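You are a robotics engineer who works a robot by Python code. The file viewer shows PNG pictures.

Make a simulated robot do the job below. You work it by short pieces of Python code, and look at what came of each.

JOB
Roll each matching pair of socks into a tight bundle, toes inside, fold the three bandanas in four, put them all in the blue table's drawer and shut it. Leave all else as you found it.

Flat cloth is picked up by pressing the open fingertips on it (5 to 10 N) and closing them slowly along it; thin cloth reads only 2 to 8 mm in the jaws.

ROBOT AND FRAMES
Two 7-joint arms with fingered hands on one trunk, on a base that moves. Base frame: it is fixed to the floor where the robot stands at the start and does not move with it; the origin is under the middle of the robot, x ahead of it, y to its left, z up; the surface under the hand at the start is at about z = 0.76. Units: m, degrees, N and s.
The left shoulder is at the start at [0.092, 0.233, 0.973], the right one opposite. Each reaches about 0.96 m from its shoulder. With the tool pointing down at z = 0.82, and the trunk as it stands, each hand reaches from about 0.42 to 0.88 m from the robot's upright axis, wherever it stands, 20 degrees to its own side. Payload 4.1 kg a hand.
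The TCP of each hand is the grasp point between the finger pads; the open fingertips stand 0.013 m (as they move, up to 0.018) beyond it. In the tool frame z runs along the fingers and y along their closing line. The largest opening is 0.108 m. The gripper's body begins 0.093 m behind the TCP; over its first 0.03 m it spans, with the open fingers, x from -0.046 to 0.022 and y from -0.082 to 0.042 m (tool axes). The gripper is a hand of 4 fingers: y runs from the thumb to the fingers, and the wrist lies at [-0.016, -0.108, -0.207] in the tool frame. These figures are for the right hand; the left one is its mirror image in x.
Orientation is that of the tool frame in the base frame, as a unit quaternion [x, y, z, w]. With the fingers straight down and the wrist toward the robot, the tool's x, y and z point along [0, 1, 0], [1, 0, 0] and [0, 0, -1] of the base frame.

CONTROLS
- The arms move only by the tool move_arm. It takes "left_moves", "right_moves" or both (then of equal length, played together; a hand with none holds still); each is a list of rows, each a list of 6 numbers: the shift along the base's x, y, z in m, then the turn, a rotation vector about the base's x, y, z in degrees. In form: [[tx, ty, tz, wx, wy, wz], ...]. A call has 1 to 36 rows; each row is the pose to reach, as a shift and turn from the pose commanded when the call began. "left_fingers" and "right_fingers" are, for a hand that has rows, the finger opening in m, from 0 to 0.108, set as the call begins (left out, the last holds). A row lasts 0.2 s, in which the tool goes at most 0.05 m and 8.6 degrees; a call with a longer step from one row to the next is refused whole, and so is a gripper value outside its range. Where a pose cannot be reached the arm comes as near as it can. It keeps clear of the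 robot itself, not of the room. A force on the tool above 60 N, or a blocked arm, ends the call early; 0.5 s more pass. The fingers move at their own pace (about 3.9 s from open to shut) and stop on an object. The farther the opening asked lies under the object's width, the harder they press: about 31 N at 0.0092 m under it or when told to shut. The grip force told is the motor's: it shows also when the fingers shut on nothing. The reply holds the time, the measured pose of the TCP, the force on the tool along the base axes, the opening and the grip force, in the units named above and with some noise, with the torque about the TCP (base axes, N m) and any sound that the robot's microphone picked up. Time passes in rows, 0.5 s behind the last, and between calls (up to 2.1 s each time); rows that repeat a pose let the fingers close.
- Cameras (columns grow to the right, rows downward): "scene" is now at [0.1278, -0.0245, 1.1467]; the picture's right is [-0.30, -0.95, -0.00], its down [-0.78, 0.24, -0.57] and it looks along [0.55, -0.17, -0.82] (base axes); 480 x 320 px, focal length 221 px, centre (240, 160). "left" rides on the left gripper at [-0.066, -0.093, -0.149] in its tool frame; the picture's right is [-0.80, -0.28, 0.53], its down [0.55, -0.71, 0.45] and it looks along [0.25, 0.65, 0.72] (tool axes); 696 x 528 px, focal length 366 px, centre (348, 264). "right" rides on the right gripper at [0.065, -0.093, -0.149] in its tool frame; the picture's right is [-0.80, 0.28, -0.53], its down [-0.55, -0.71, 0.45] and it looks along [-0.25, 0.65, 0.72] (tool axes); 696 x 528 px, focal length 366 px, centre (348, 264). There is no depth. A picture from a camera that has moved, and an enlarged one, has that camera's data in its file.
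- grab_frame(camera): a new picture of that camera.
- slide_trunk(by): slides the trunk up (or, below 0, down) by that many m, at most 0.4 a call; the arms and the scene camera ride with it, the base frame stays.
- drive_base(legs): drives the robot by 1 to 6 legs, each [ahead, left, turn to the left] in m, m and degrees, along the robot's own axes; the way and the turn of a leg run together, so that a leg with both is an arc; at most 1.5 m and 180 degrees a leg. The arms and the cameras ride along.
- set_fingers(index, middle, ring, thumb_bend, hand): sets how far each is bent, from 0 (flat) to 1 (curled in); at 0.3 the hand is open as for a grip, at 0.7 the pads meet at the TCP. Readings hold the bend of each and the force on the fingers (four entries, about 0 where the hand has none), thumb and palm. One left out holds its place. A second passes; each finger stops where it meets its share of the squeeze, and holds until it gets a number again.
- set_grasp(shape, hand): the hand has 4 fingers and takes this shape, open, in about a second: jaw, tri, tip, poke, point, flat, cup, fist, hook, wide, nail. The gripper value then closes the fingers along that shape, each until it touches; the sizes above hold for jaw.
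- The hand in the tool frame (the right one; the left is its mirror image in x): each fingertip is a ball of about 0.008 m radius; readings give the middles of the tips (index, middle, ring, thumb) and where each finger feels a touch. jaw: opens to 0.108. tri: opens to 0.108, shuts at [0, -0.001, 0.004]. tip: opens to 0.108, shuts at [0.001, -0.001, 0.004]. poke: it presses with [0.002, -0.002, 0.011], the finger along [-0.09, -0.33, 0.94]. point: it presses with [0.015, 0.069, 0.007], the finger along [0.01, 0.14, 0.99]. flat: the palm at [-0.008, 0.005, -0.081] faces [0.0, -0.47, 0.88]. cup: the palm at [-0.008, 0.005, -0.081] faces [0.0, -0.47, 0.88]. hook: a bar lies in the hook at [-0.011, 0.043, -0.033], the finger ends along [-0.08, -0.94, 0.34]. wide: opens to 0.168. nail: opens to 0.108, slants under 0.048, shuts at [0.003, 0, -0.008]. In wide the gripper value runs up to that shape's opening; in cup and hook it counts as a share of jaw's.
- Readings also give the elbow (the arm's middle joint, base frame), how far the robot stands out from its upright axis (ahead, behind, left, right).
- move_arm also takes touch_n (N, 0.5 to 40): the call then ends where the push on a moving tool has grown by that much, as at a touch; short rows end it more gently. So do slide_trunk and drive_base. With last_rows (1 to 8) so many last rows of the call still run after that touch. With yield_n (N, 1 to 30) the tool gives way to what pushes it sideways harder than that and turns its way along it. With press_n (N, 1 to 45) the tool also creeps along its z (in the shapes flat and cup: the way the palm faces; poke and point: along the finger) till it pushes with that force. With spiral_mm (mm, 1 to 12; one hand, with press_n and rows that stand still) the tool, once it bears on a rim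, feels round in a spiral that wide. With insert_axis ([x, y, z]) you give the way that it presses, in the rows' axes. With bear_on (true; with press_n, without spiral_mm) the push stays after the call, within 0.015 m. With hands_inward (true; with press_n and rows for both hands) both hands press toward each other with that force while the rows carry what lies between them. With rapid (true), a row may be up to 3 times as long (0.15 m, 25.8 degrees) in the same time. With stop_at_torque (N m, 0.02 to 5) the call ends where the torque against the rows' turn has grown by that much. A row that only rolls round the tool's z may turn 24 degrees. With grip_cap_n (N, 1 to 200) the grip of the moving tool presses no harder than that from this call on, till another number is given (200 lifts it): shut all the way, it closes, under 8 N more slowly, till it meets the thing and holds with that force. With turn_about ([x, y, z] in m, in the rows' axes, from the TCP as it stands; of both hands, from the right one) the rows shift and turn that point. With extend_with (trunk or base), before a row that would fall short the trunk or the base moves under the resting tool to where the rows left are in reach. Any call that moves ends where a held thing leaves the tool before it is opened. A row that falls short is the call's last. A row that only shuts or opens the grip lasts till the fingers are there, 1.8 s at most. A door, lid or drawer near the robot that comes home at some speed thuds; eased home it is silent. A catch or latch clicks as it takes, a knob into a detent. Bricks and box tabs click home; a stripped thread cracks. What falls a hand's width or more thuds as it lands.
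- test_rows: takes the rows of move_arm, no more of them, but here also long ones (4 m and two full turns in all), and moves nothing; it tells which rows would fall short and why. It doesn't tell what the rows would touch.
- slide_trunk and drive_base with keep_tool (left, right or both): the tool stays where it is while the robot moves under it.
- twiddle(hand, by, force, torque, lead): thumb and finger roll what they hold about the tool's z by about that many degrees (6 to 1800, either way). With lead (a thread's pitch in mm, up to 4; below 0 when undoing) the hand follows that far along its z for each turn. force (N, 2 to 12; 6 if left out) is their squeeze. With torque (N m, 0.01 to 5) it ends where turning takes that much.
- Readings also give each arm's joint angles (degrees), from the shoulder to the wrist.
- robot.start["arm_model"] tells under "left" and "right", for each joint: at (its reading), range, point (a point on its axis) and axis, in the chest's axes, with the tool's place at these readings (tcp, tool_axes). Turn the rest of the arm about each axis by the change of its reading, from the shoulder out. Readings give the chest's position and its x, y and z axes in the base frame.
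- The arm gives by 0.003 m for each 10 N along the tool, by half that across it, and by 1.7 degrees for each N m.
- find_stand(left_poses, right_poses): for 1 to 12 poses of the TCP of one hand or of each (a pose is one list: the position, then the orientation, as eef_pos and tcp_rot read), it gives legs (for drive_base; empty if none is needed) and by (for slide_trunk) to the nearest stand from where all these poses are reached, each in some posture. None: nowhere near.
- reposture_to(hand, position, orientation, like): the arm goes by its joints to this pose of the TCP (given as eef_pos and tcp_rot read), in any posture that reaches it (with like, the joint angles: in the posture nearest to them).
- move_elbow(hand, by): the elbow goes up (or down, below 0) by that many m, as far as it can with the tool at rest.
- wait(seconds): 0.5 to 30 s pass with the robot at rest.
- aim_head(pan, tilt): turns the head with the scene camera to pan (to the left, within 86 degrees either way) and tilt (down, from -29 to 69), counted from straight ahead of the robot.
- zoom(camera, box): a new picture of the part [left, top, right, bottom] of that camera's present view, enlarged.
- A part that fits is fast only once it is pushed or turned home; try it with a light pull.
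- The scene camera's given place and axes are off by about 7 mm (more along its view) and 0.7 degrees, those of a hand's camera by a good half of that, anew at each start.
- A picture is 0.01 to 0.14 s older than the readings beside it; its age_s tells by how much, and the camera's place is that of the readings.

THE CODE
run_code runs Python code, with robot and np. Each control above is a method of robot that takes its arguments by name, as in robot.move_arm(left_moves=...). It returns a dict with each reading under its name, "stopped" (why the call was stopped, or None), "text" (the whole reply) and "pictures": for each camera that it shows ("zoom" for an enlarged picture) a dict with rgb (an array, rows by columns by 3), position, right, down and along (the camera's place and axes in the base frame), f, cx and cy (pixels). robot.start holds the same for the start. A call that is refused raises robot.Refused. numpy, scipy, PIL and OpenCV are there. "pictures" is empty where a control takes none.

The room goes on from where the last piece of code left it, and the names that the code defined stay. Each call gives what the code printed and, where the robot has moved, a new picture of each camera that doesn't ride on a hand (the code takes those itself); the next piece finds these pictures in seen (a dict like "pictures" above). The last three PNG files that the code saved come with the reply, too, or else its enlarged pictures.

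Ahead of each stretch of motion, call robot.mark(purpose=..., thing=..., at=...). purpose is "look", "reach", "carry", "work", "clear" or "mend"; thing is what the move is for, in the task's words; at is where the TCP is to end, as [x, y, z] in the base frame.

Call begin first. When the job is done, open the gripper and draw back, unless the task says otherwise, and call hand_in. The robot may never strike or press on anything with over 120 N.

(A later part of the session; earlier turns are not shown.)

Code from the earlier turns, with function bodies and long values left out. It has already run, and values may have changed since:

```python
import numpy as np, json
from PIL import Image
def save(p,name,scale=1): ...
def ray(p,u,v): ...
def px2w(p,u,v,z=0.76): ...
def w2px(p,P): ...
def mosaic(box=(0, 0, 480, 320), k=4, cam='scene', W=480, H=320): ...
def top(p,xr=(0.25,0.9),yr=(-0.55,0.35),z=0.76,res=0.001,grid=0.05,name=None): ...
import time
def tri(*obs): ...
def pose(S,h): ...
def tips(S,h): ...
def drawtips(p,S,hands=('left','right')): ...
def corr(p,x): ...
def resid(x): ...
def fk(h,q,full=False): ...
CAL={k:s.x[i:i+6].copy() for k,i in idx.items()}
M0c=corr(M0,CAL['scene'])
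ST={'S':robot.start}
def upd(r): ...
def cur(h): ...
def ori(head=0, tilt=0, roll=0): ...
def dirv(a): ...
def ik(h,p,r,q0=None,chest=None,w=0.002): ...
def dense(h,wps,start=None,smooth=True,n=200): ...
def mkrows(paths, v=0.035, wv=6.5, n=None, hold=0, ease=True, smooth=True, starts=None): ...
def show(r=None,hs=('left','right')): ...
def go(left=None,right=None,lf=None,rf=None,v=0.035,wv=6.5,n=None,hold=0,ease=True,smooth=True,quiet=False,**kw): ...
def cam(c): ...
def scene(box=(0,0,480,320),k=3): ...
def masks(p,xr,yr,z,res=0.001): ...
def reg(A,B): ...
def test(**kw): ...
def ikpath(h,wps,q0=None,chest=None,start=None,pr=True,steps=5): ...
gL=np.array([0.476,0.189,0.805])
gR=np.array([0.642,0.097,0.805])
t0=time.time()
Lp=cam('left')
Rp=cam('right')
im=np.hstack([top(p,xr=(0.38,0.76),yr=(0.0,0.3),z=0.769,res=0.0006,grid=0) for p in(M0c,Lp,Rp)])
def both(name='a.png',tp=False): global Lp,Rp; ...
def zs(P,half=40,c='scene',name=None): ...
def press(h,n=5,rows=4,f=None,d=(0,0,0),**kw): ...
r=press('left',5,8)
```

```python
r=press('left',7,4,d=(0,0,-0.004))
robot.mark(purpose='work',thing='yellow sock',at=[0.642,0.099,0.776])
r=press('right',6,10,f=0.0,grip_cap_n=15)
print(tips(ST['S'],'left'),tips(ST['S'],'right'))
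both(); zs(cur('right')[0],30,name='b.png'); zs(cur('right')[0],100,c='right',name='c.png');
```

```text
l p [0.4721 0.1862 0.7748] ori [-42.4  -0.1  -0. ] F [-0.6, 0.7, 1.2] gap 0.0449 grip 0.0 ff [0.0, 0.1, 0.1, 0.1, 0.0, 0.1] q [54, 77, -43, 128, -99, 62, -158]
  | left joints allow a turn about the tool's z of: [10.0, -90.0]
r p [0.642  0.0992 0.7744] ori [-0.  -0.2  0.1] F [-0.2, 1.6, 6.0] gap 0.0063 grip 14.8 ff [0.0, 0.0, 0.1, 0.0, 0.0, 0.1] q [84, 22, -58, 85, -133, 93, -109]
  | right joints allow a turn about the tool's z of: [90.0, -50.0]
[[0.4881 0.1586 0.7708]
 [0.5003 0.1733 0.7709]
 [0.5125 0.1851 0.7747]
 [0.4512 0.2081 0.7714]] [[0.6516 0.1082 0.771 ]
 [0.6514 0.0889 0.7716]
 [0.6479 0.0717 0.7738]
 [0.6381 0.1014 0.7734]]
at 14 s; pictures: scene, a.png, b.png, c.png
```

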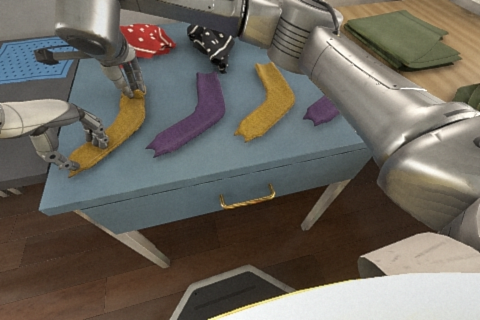

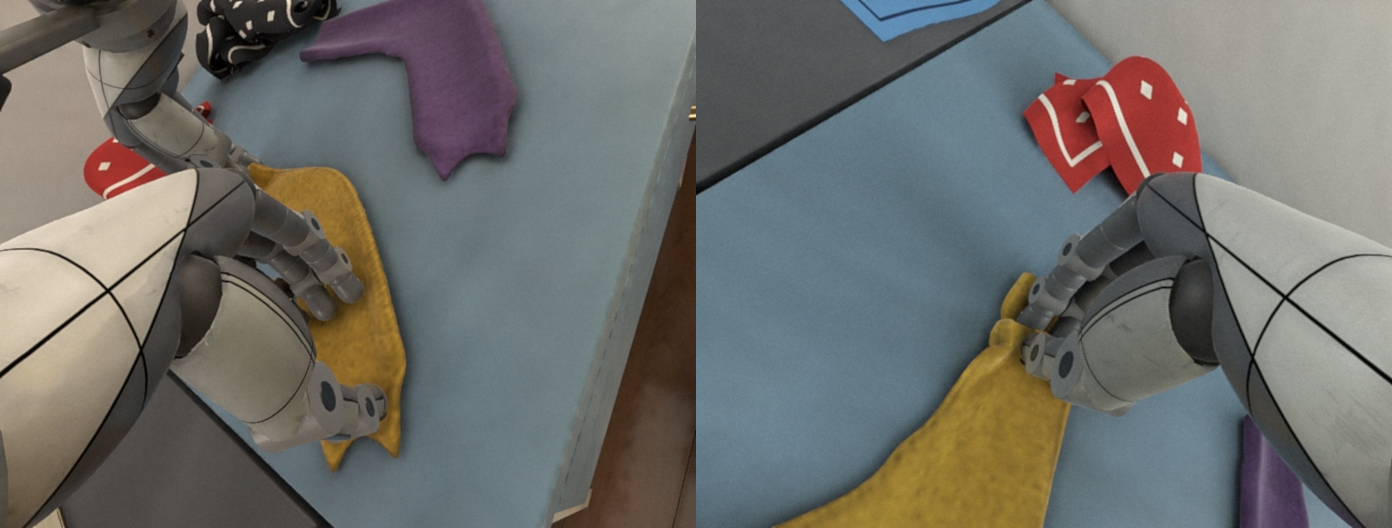

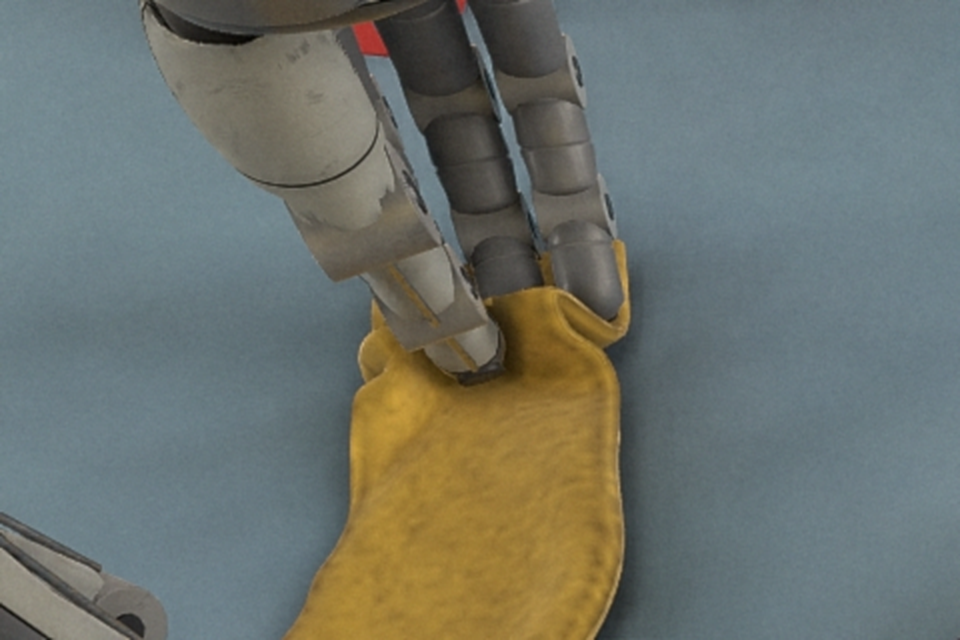

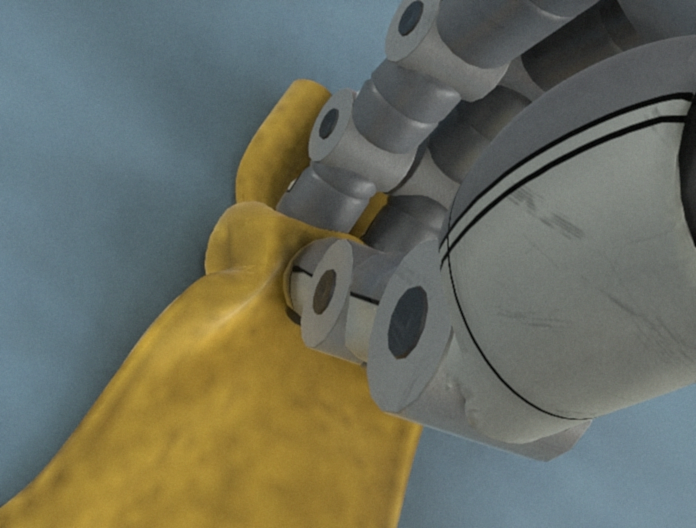

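```python
robot.mark(purpose='work',thing='yellow sock',at=[0.484,0.174,0.774])
r=press('left',7,3)
r=press('left',7,9,f=0.0,d=dirv(-45)*0.016,grip_cap_n=15)
print(tips(ST['S'],'left'))
both(); zs(cur('left')[0],30,name='b.png');
```

```text
l p [0.4718 0.1859 0.7735] ori [-42.2  -0.4  -0. ] F [0.8, 1.1, 7.6] gap 0.0454 grip 0.1 ff [0.0, 0.0, 0.0, 0.0, 0.0, 0.0] q [54, 78, -43, 128, -100, 62, -158]
  | left joints allow a turn about the tool's z of: [0.0, -90.0]
l p [0.4834 0.1741 0.7742] ori [-42.4  -0.3   0. ] F [1.5, 1.5, 8.0] gap 0.0 grip 0.7 ff [0.0, 0.1, 0.0, 0.0, 0.0, 0.0] q [56, 74, -44, 126, -101, 64, -157]
  | left joints allow a turn about the tool's z of: [10.0, -80.0]
[[0.4792 0.1643 0.769 ]
 [0.4942 0.1779 0.7687]
 [0.501  0.1936 0.7733]
 [0.4753 0.1804 0.7706]]
at 18 s; pictures: scene, a.png, b.png
```

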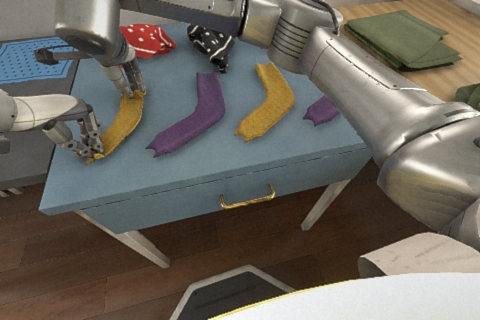

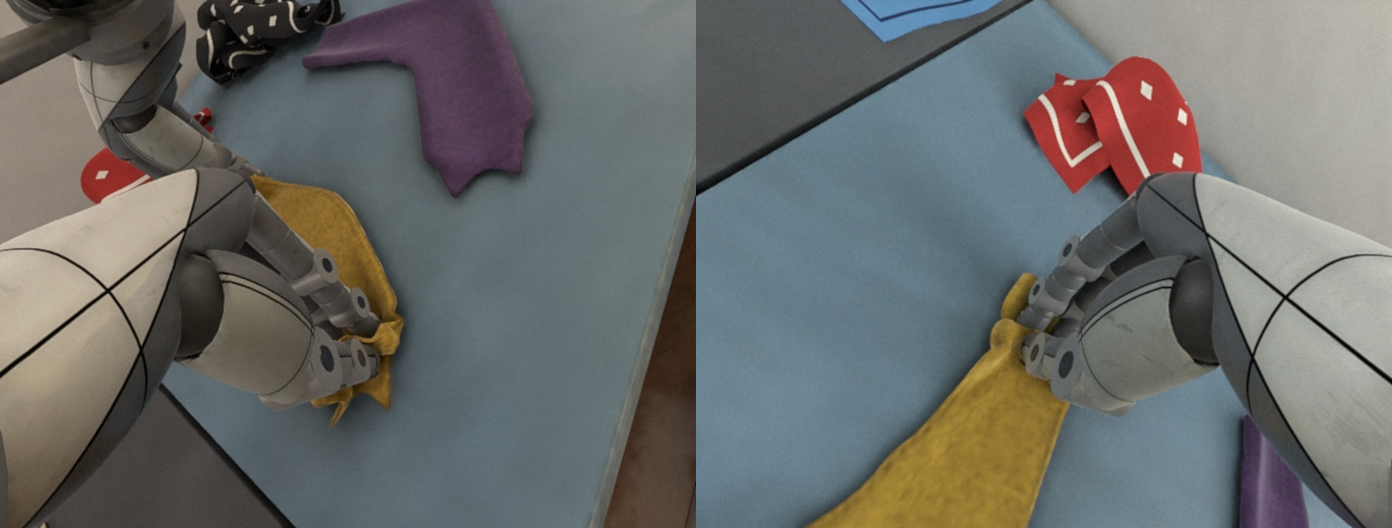

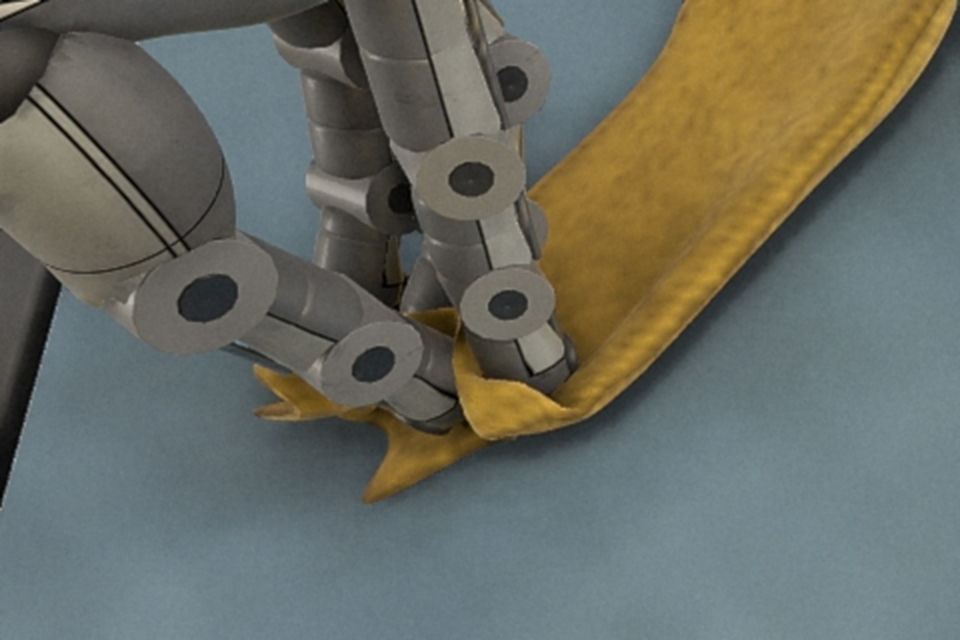

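```python
robot.mark(purpose='carry',thing='yellow sock',at=[0.475,-0.19,0.78])
r=go(left=[((0.487,0.17,0.80),ori(-42)),((0.489,0.165,0.85),ori(-42))],right=[((0.641,0.098,0.80),ori(0)),((0.64,0.095,0.85),ori(0))],v=0.02)
both(); zs((0.55,0.13,0.84),55,name='b.png');
```

```text
l p [0.4891 0.1657 0.8475] ori [-41.8   0.    0. ] F [0.5, 0.6, -0.1] gap 0.0 grip 14.5 ff [0.0, 0.0, 0.1, 0.0, 0.1, 0.0] q [64, 74, -41, 123, -94, 70, -157]
r p [0.6396 0.0947 0.847 ] ori [0. 0. 0.] F [-0.8, 1.1, 1.3] gap 0.0055 grip 15.4 ff [0.0, 0.0, 0.0, 0.0, 0.1, 0.0] q [88, 23, -54, 84, -129, 98, -111]
  | left joints allow a turn about the tool's z of: [10.0, -80.0] | right joints allow a turn about the tool's z of: [90.0, -50.0]
at 20 s; pictures: scene, a.png, b.png
```

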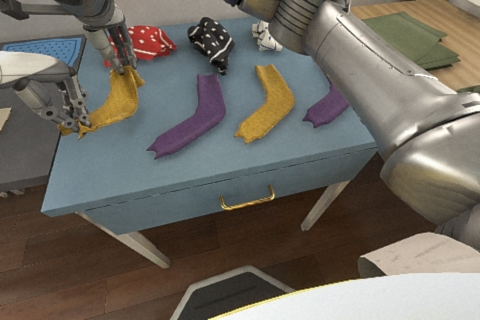

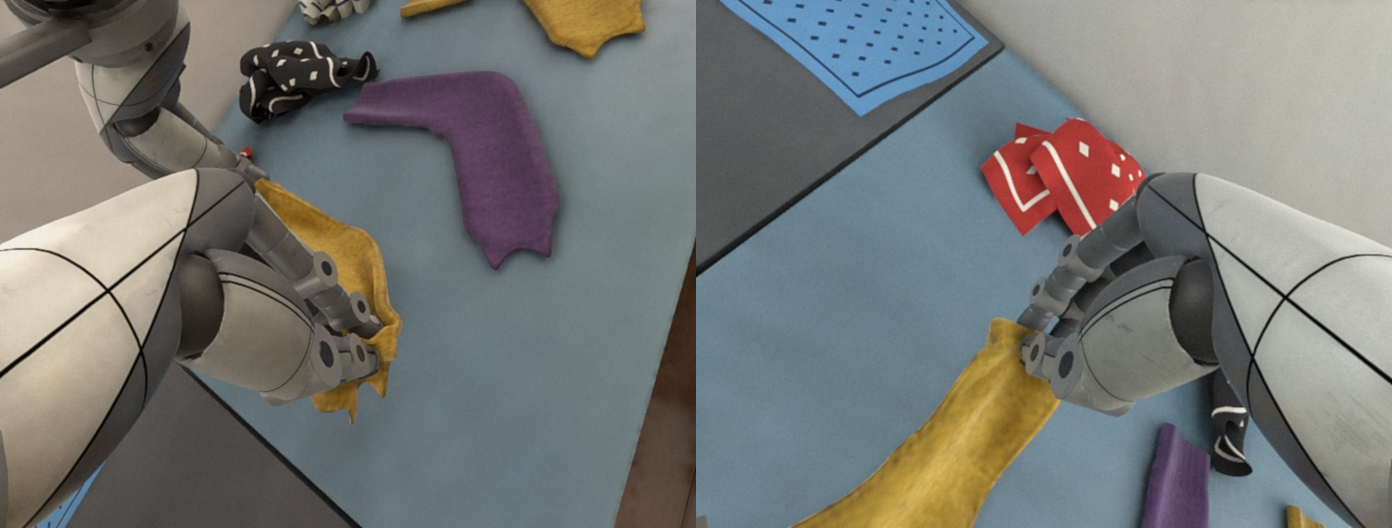

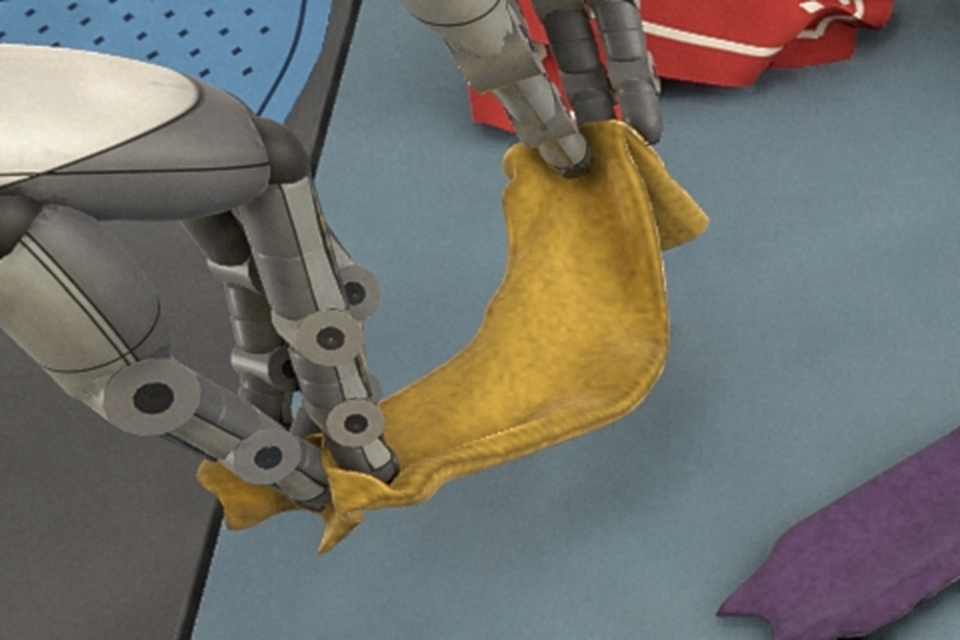

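```python
r=go(left=[((0.476,0.0,0.86),ori(-46)),((0.462,-0.172,0.845),ori(-52)),((0.461,-0.18,0.815),ori(-52))],right=[((0.622,-0.075,0.86),ori(-1)),((0.603,-0.258,0.845),ori(-2)),((0.602,-0.266,0.815),ori(-2))],v=0.04)
both(); zs((0.53,-0.22,0.78),55,name='b.png');
```

```text
l p [ 0.4611 -0.1807  0.8145] ori [-51.8   0.3  -0. ] F [-0.5, 0.1, 1.1] gap 0.0 grip 14.6 ff [0.1, 0.1, 0.1, 0.1, 0.0, 0.1] q [88, 22, -60, 103, -114, 77, -134]
r p [ 0.603  -0.2656  0.8149] ori [-1.8 -0.  -0.3] F [-0.5, 0.4, 0.6] gap 0.0055 grip 15.2 ff [0.0, 0.0, 0.0, 0.0, 0.0, 0.0] q [61, 72, -41, 111, -115, 83, -128]
  | left joints allow a turn about the tool's z of: [20.0, -80.0] | right joints allow a turn about the tool's z of: [320.0, -30.0]
at 24 s; pictures: scene, a.png, b.png
```

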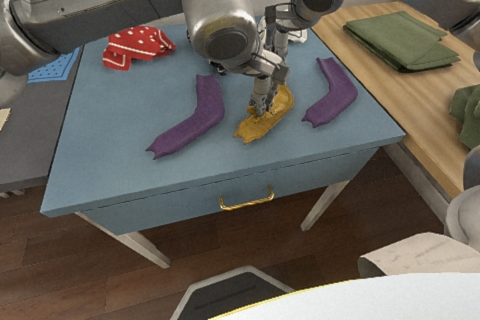

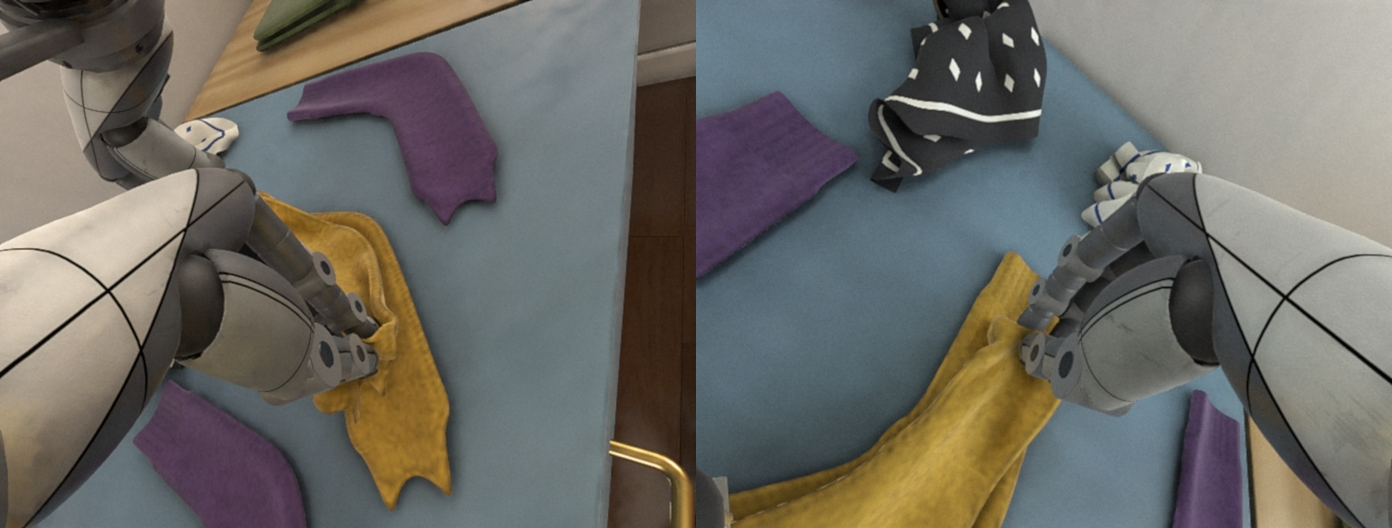

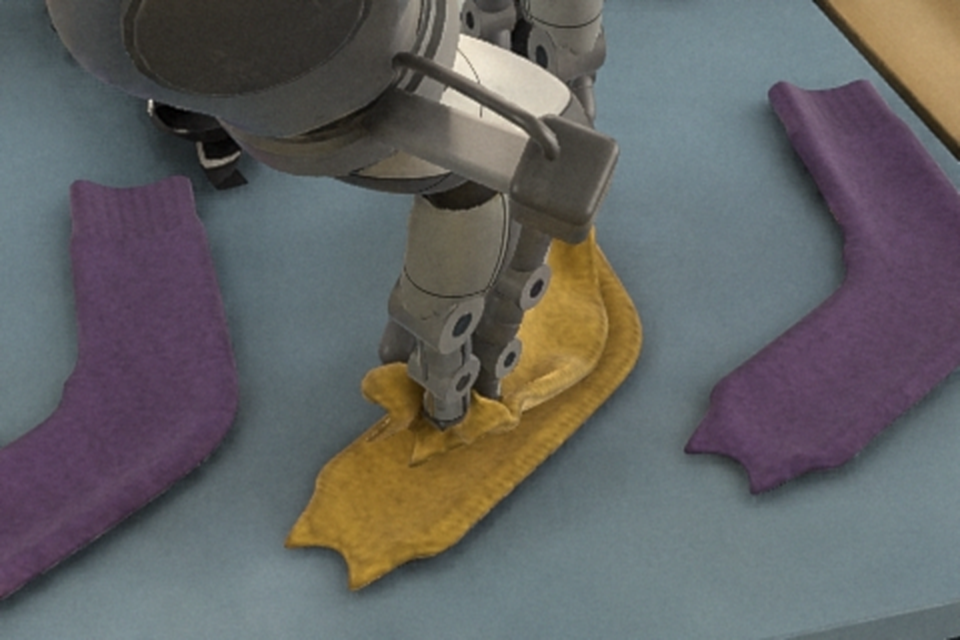

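```python
r=go(left=[((0.457,-0.181,0.779),ori(-55))],right=[((0.602,-0.266,0.779),ori(-2))],v=0.012)
both('a.png')
robot.mark(purpose='work',thing='yellow socks',at=[0.445,-0.163,0.778])
r=go(left=[((0.444,-0.162,0.778),ori(-55))],right=[((0.624,-0.266,0.778),ori(-2))],n=8,ease=False,lf=0.046,rf=0.046)
both('c.png'); zs((0.5,-0.2,0.78),45,name='b.png');
```

```text
l p [ 0.4571 -0.1813  0.7796] ori [-55.2  -0.2  -0.1] F [-1.0, 0.8, 0.9] gap 0.0 grip 14.7 ff [0.1, 0.0, 0.0, 0.0, 0.0, 0.0] q [84, 21, -61, 104, -118, 74, -137]
r p [ 0.602  -0.2663  0.7793] ori [-2.3  0.   0.3] F [0.0, 3.2, 1.6] gap 0.0055 grip 15.4 ff [0.1, 0.1, 0.0, 0.1, 0.0, 0.0] q [57, 71, -41, 112, -119, 80, -126]
  | left joints allow a turn about the tool's z of: [20.0, -90.0] | right joints allow a turn about the tool's z of: [320.0, -30.0]
l p [ 0.4444 -0.1614  0.7777] ori [-55.2  -0.2  -0.1] F [-0.3, 1.2, 0.3] gap 0.0456 grip 0.1 ff [0.0, 0.1, 0.0, 0.1, 0.1, 0.1] q [83, 24, -61, 109, -118, 75, -135]
r p [ 0.6238 -0.2659  0.7784] ori [-1.8  0.4 -0.2] F [-0.7, 2.3, -0.1] gap 0.044 grip 0.0 ff [0.1, 0.0, 0.0, 0.0, 0.0, 0.0] q [58, 69, -42, 108, -119, 80, -130]
  | left joints allow a turn about the tool's z of: [20.0, -110.0] | right joints allow a turn about the tool's z of: [320.0, -30.0]
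at 28 s; pictures: scene, a.png, c.png, b.png
```

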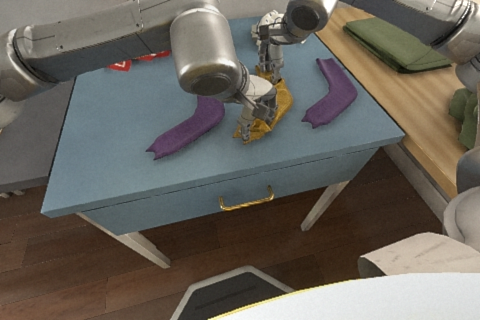

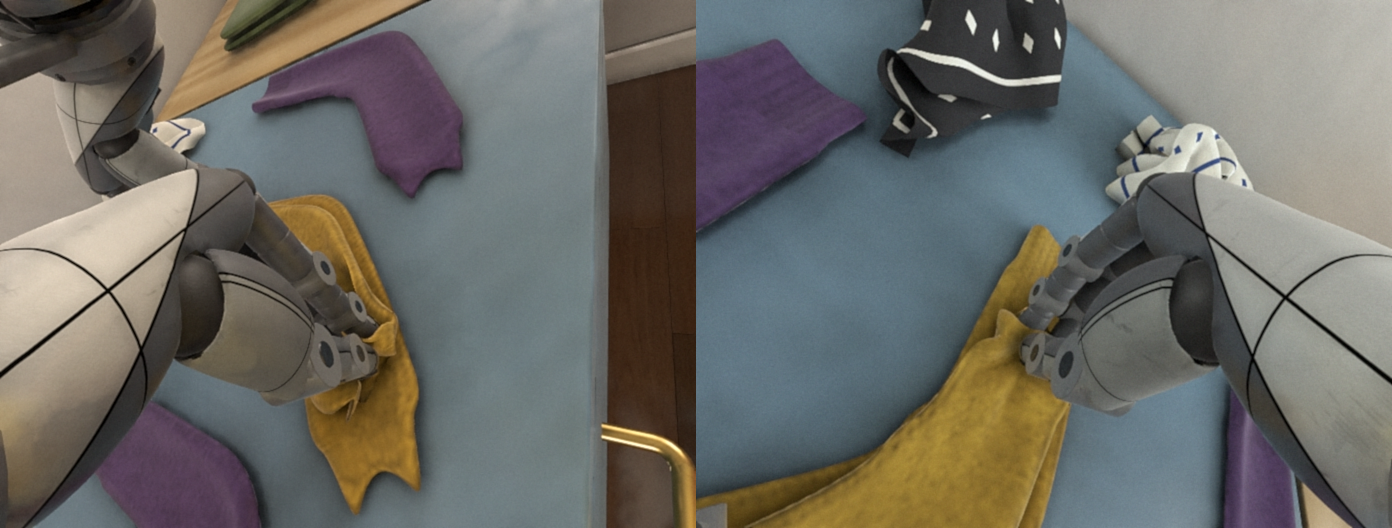

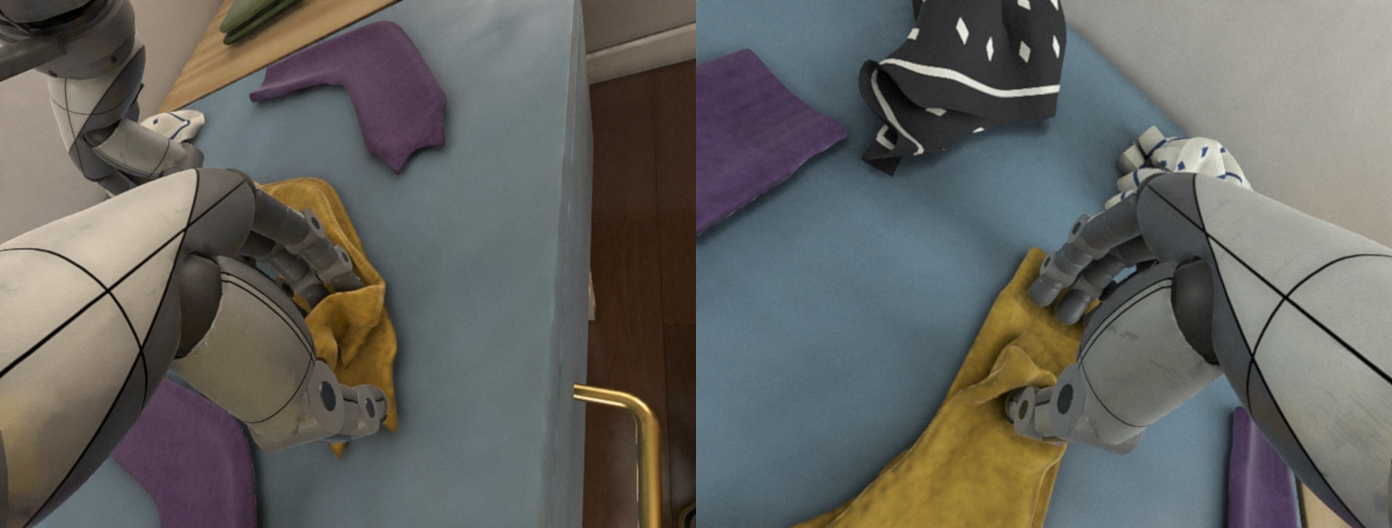

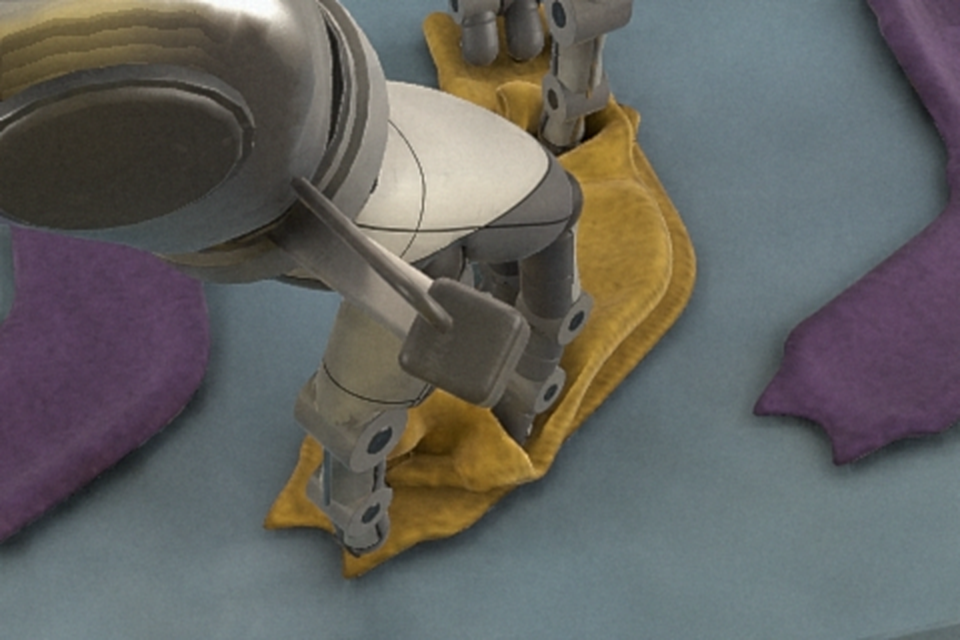

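```python
robot.mark(purpose='clear',thing='yellow socks',at=[0.44,-0.10,0.86])
r=go(left=[((0.444,-0.158,0.82),ori(-55)),((0.44,-0.05,0.86),ori(-50))],right=[((0.624,-0.268,0.82),ori(-2)),((0.61,-0.37,0.86),ori(0))],v=0.035)
both('a.png'); zs((0.53,-0.23,0.77),48,name='b.png'); zs((0.6,-0.26,0.77),110,c='right',name='c.png');
```

```text
l p [ 0.4395 -0.0498  0.8597] ori [-49.9   0.1  -0.1] F [-0.5, -0.3, -0.7] gap 0.0456 grip 0.0 ff [0.0, 0.0, 0.0, 0.0, 0.0, 0.0] q [84, 40, -52, 120, -105, 81, -133]
r p [ 0.6098 -0.3707  0.8593] ori [-0.3 -0.3  0.5] F [-0.4, 2.5, 1.3] gap 0.0458 grip 0.1 ff [0.0, 0.1, 0.0, 0.1, 0.0, 0.0] q [55, 84, -35, 102, -103, 74, -147]
  | left joints allow a turn about the tool's z of: [20.0, -360.0] | right joints allow a turn about the tool's z of: [340.0, -10.0]
at 29 s; pictures: scene, a.png, b.png, c.png
```

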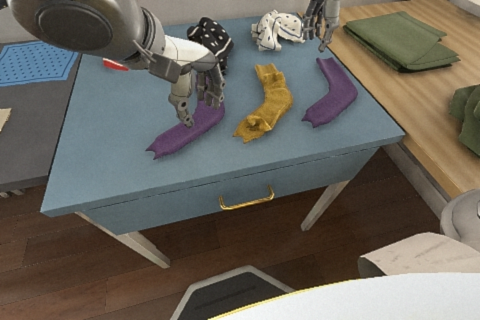

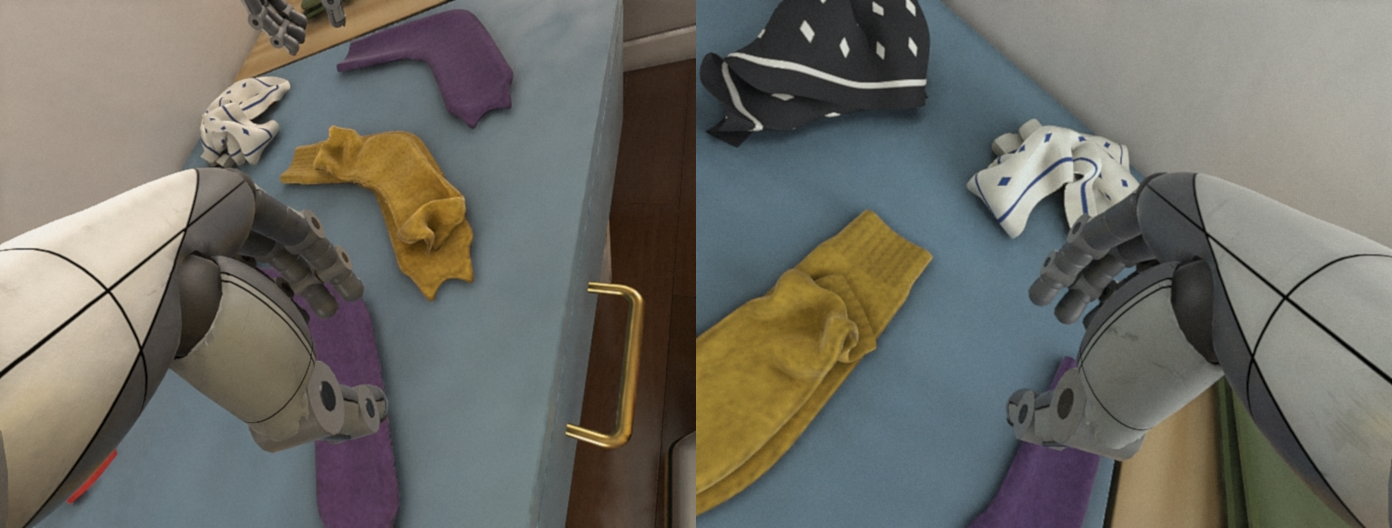

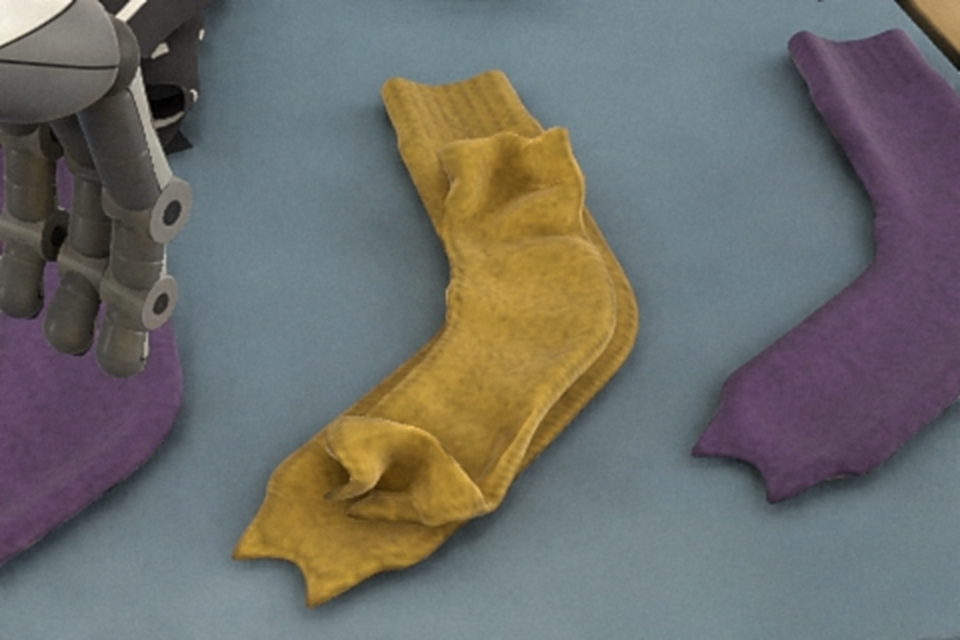

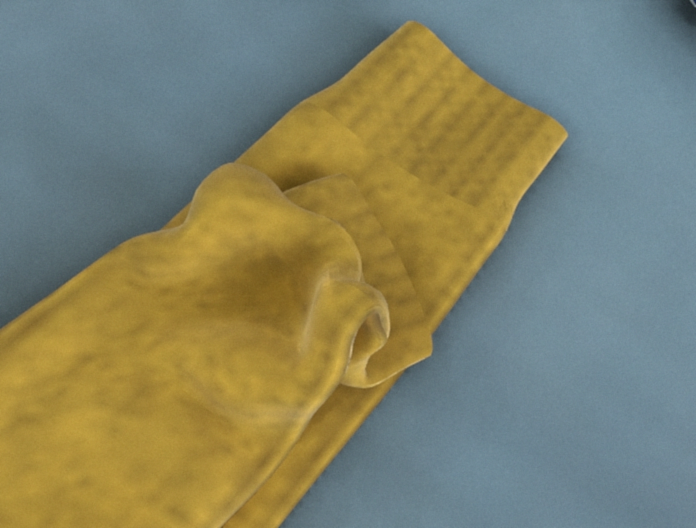

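```python
A=zs((0.455,-0.168,0.775),48,c='left'); B=zs((0.455,-0.168,0.775),27); C=zs((0.61,-0.27,0.775),44,c='left'); D=zs((0.61,-0.27,0.775),27)
def rs(p,w=696,h=528): return np.asarray(Image.fromarray(np.asarray(p['rgb']).astype(np.uint8)).resize((w,h),Image.LANCZOS))
Image.fromarray(np.vstack([np.hstack([rs(A),rs(B,792,528)]),np.hstack([rs(C),rs(D,792,528)])])).save('a.png')
Sz=zs((0.53,-0.23,0.77),48)
ims=[]
for p in (Sz,zs((0.53,-0.23,0.77),110,c='left'),Rp):
    top(p,xr=(0.39,0.71),yr=(-0.33,-0.09),z=0.768,res=0.0004,name='t.png',grid=0.02); ims.append(np.asarray(Image.open('t.png')))
Image.fromarray(np.hstack(ims)).save('t.png')
```

```text
at 29 s; pictures: a.png, t.png
```

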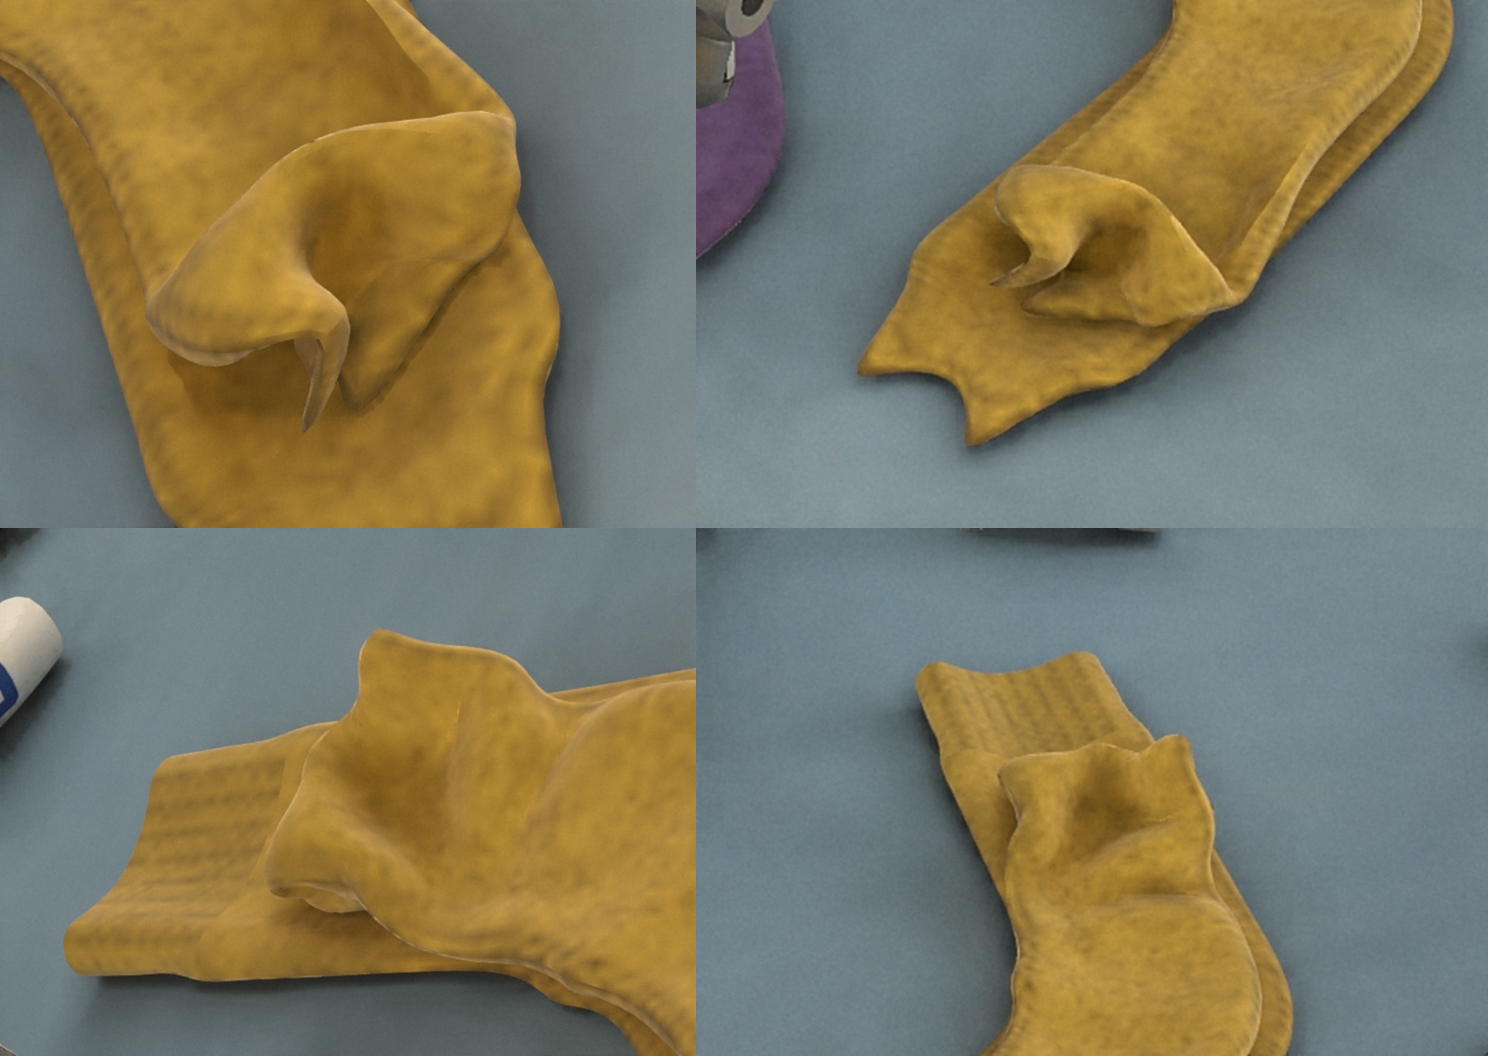

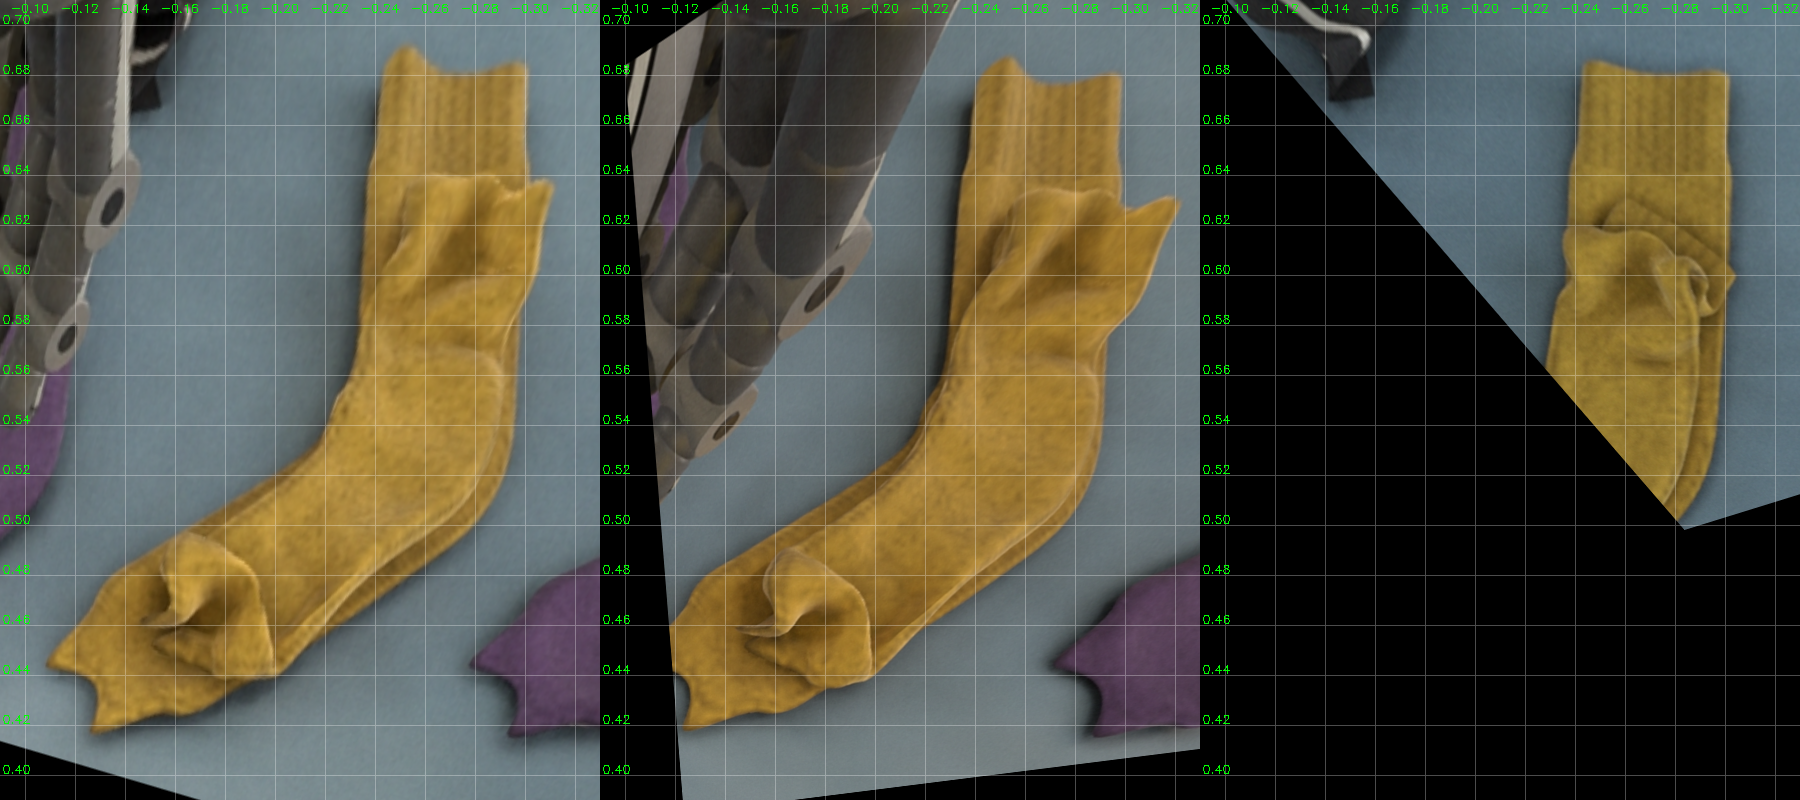

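```python
robot.mark(purpose='mend',thing='yellow sock toe',at=[0.463,-0.181,0.777])
r=go(left=[((0.457,-0.16,0.83),ori(-55)),((0.4615,-0.181,0.80),ori(-55)),((0.4625,-0.1825,0.779),ori(-55))],lf=0.03,v=0.03)
r=press('left',6,3)
both('a.png'); zs((0.455,-0.168,0.775),70,c='left',name='b.png');
```

```text
l p [ 0.462  -0.1833  0.7789] ori [-55.    0.4   0.1] F [-0.7, 1.2, 1.6] gap 0.0295 grip 0.1 ff [0.1, 0.1, 0.0, 0.0, 0.1, 0.0] q [84, 21, -62, 103, -116, 74, -137]
  | left joints allow a turn about the tool's z of: [20.0, -120.0]
l p [ 0.4625 -0.1824  0.7766] ori [-55.    0.4   0.1] F [-0.9, 0.4, 2.2] gap 0.0297 grip 0.1 ff [0.0, 0.0, 0.0, 0.1, 0.0, 0.0] q [84, 21, -62, 103, -117, 74, -137]
  | left joints allow a turn about the tool's z of: [20.0, -120.0]
at 32 s; pictures: scene, a.png, b.png
```

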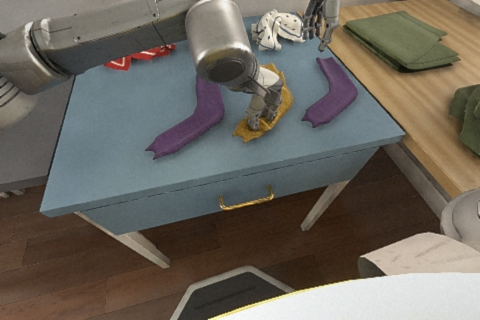

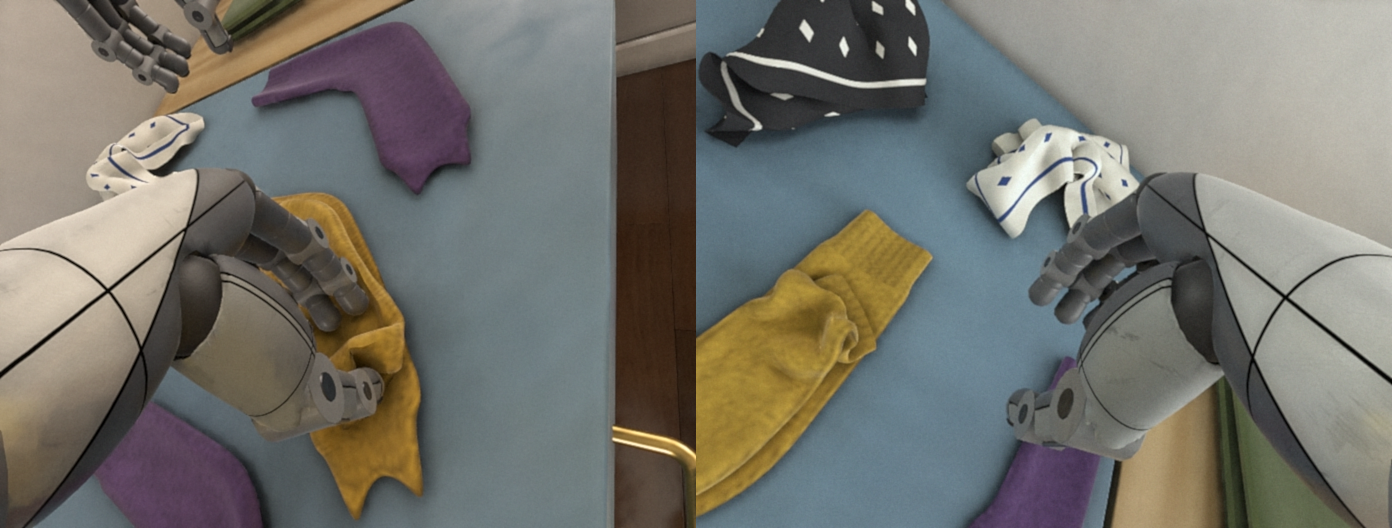

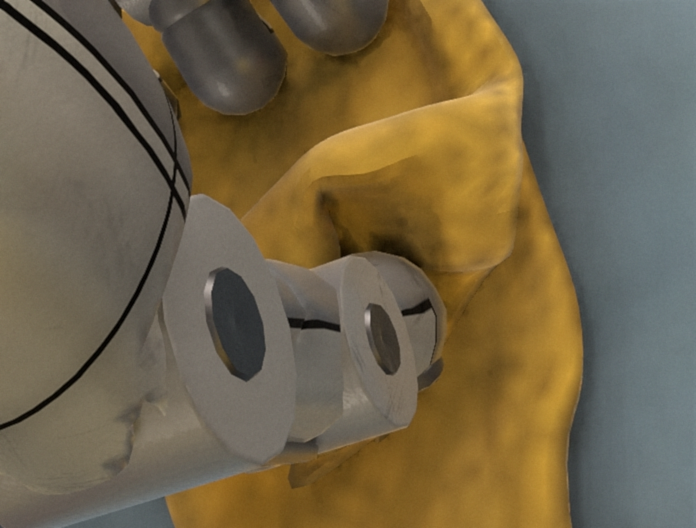

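```python
r=press('left',7,3,d=(0,0,-0.002))
r=press('left',6,9,f=0.076,d=-dirv(-55)*0.023)
both('a.png'); zs((0.445,-0.155,0.77),100,c='left',name='b.png');zs((0.445,-0.155,0.77),30,name='c.png');
```

```text
l p [ 0.4625 -0.183   0.7753] ori [-55.    0.3   0.2] F [-0.9, 1.0, 7.6] gap 0.0305 grip 0.1 ff [0.1, 0.0, 0.0, 0.1, 0.0, 0.0] q [84, 21, -62, 103, -117, 74, -137]
  | left joints allow a turn about the tool's z of: [20.0, -120.0]
l p [ 0.4494 -0.1644  0.7748] ori [-54.8  -0.4   0.2] F [1.5, -1.5, 7.3] gap 0.0749 grip 0.0 ff [0.0, 0.0, 0.0, 0.1, 0.0, 0.1] q [83, 24, -62, 108, -118, 74, -135]
  | left joints allow a turn about the tool's z of: [20.0, -360.0]
at 35 s; pictures: scene, a.png, b.png, c.png
```

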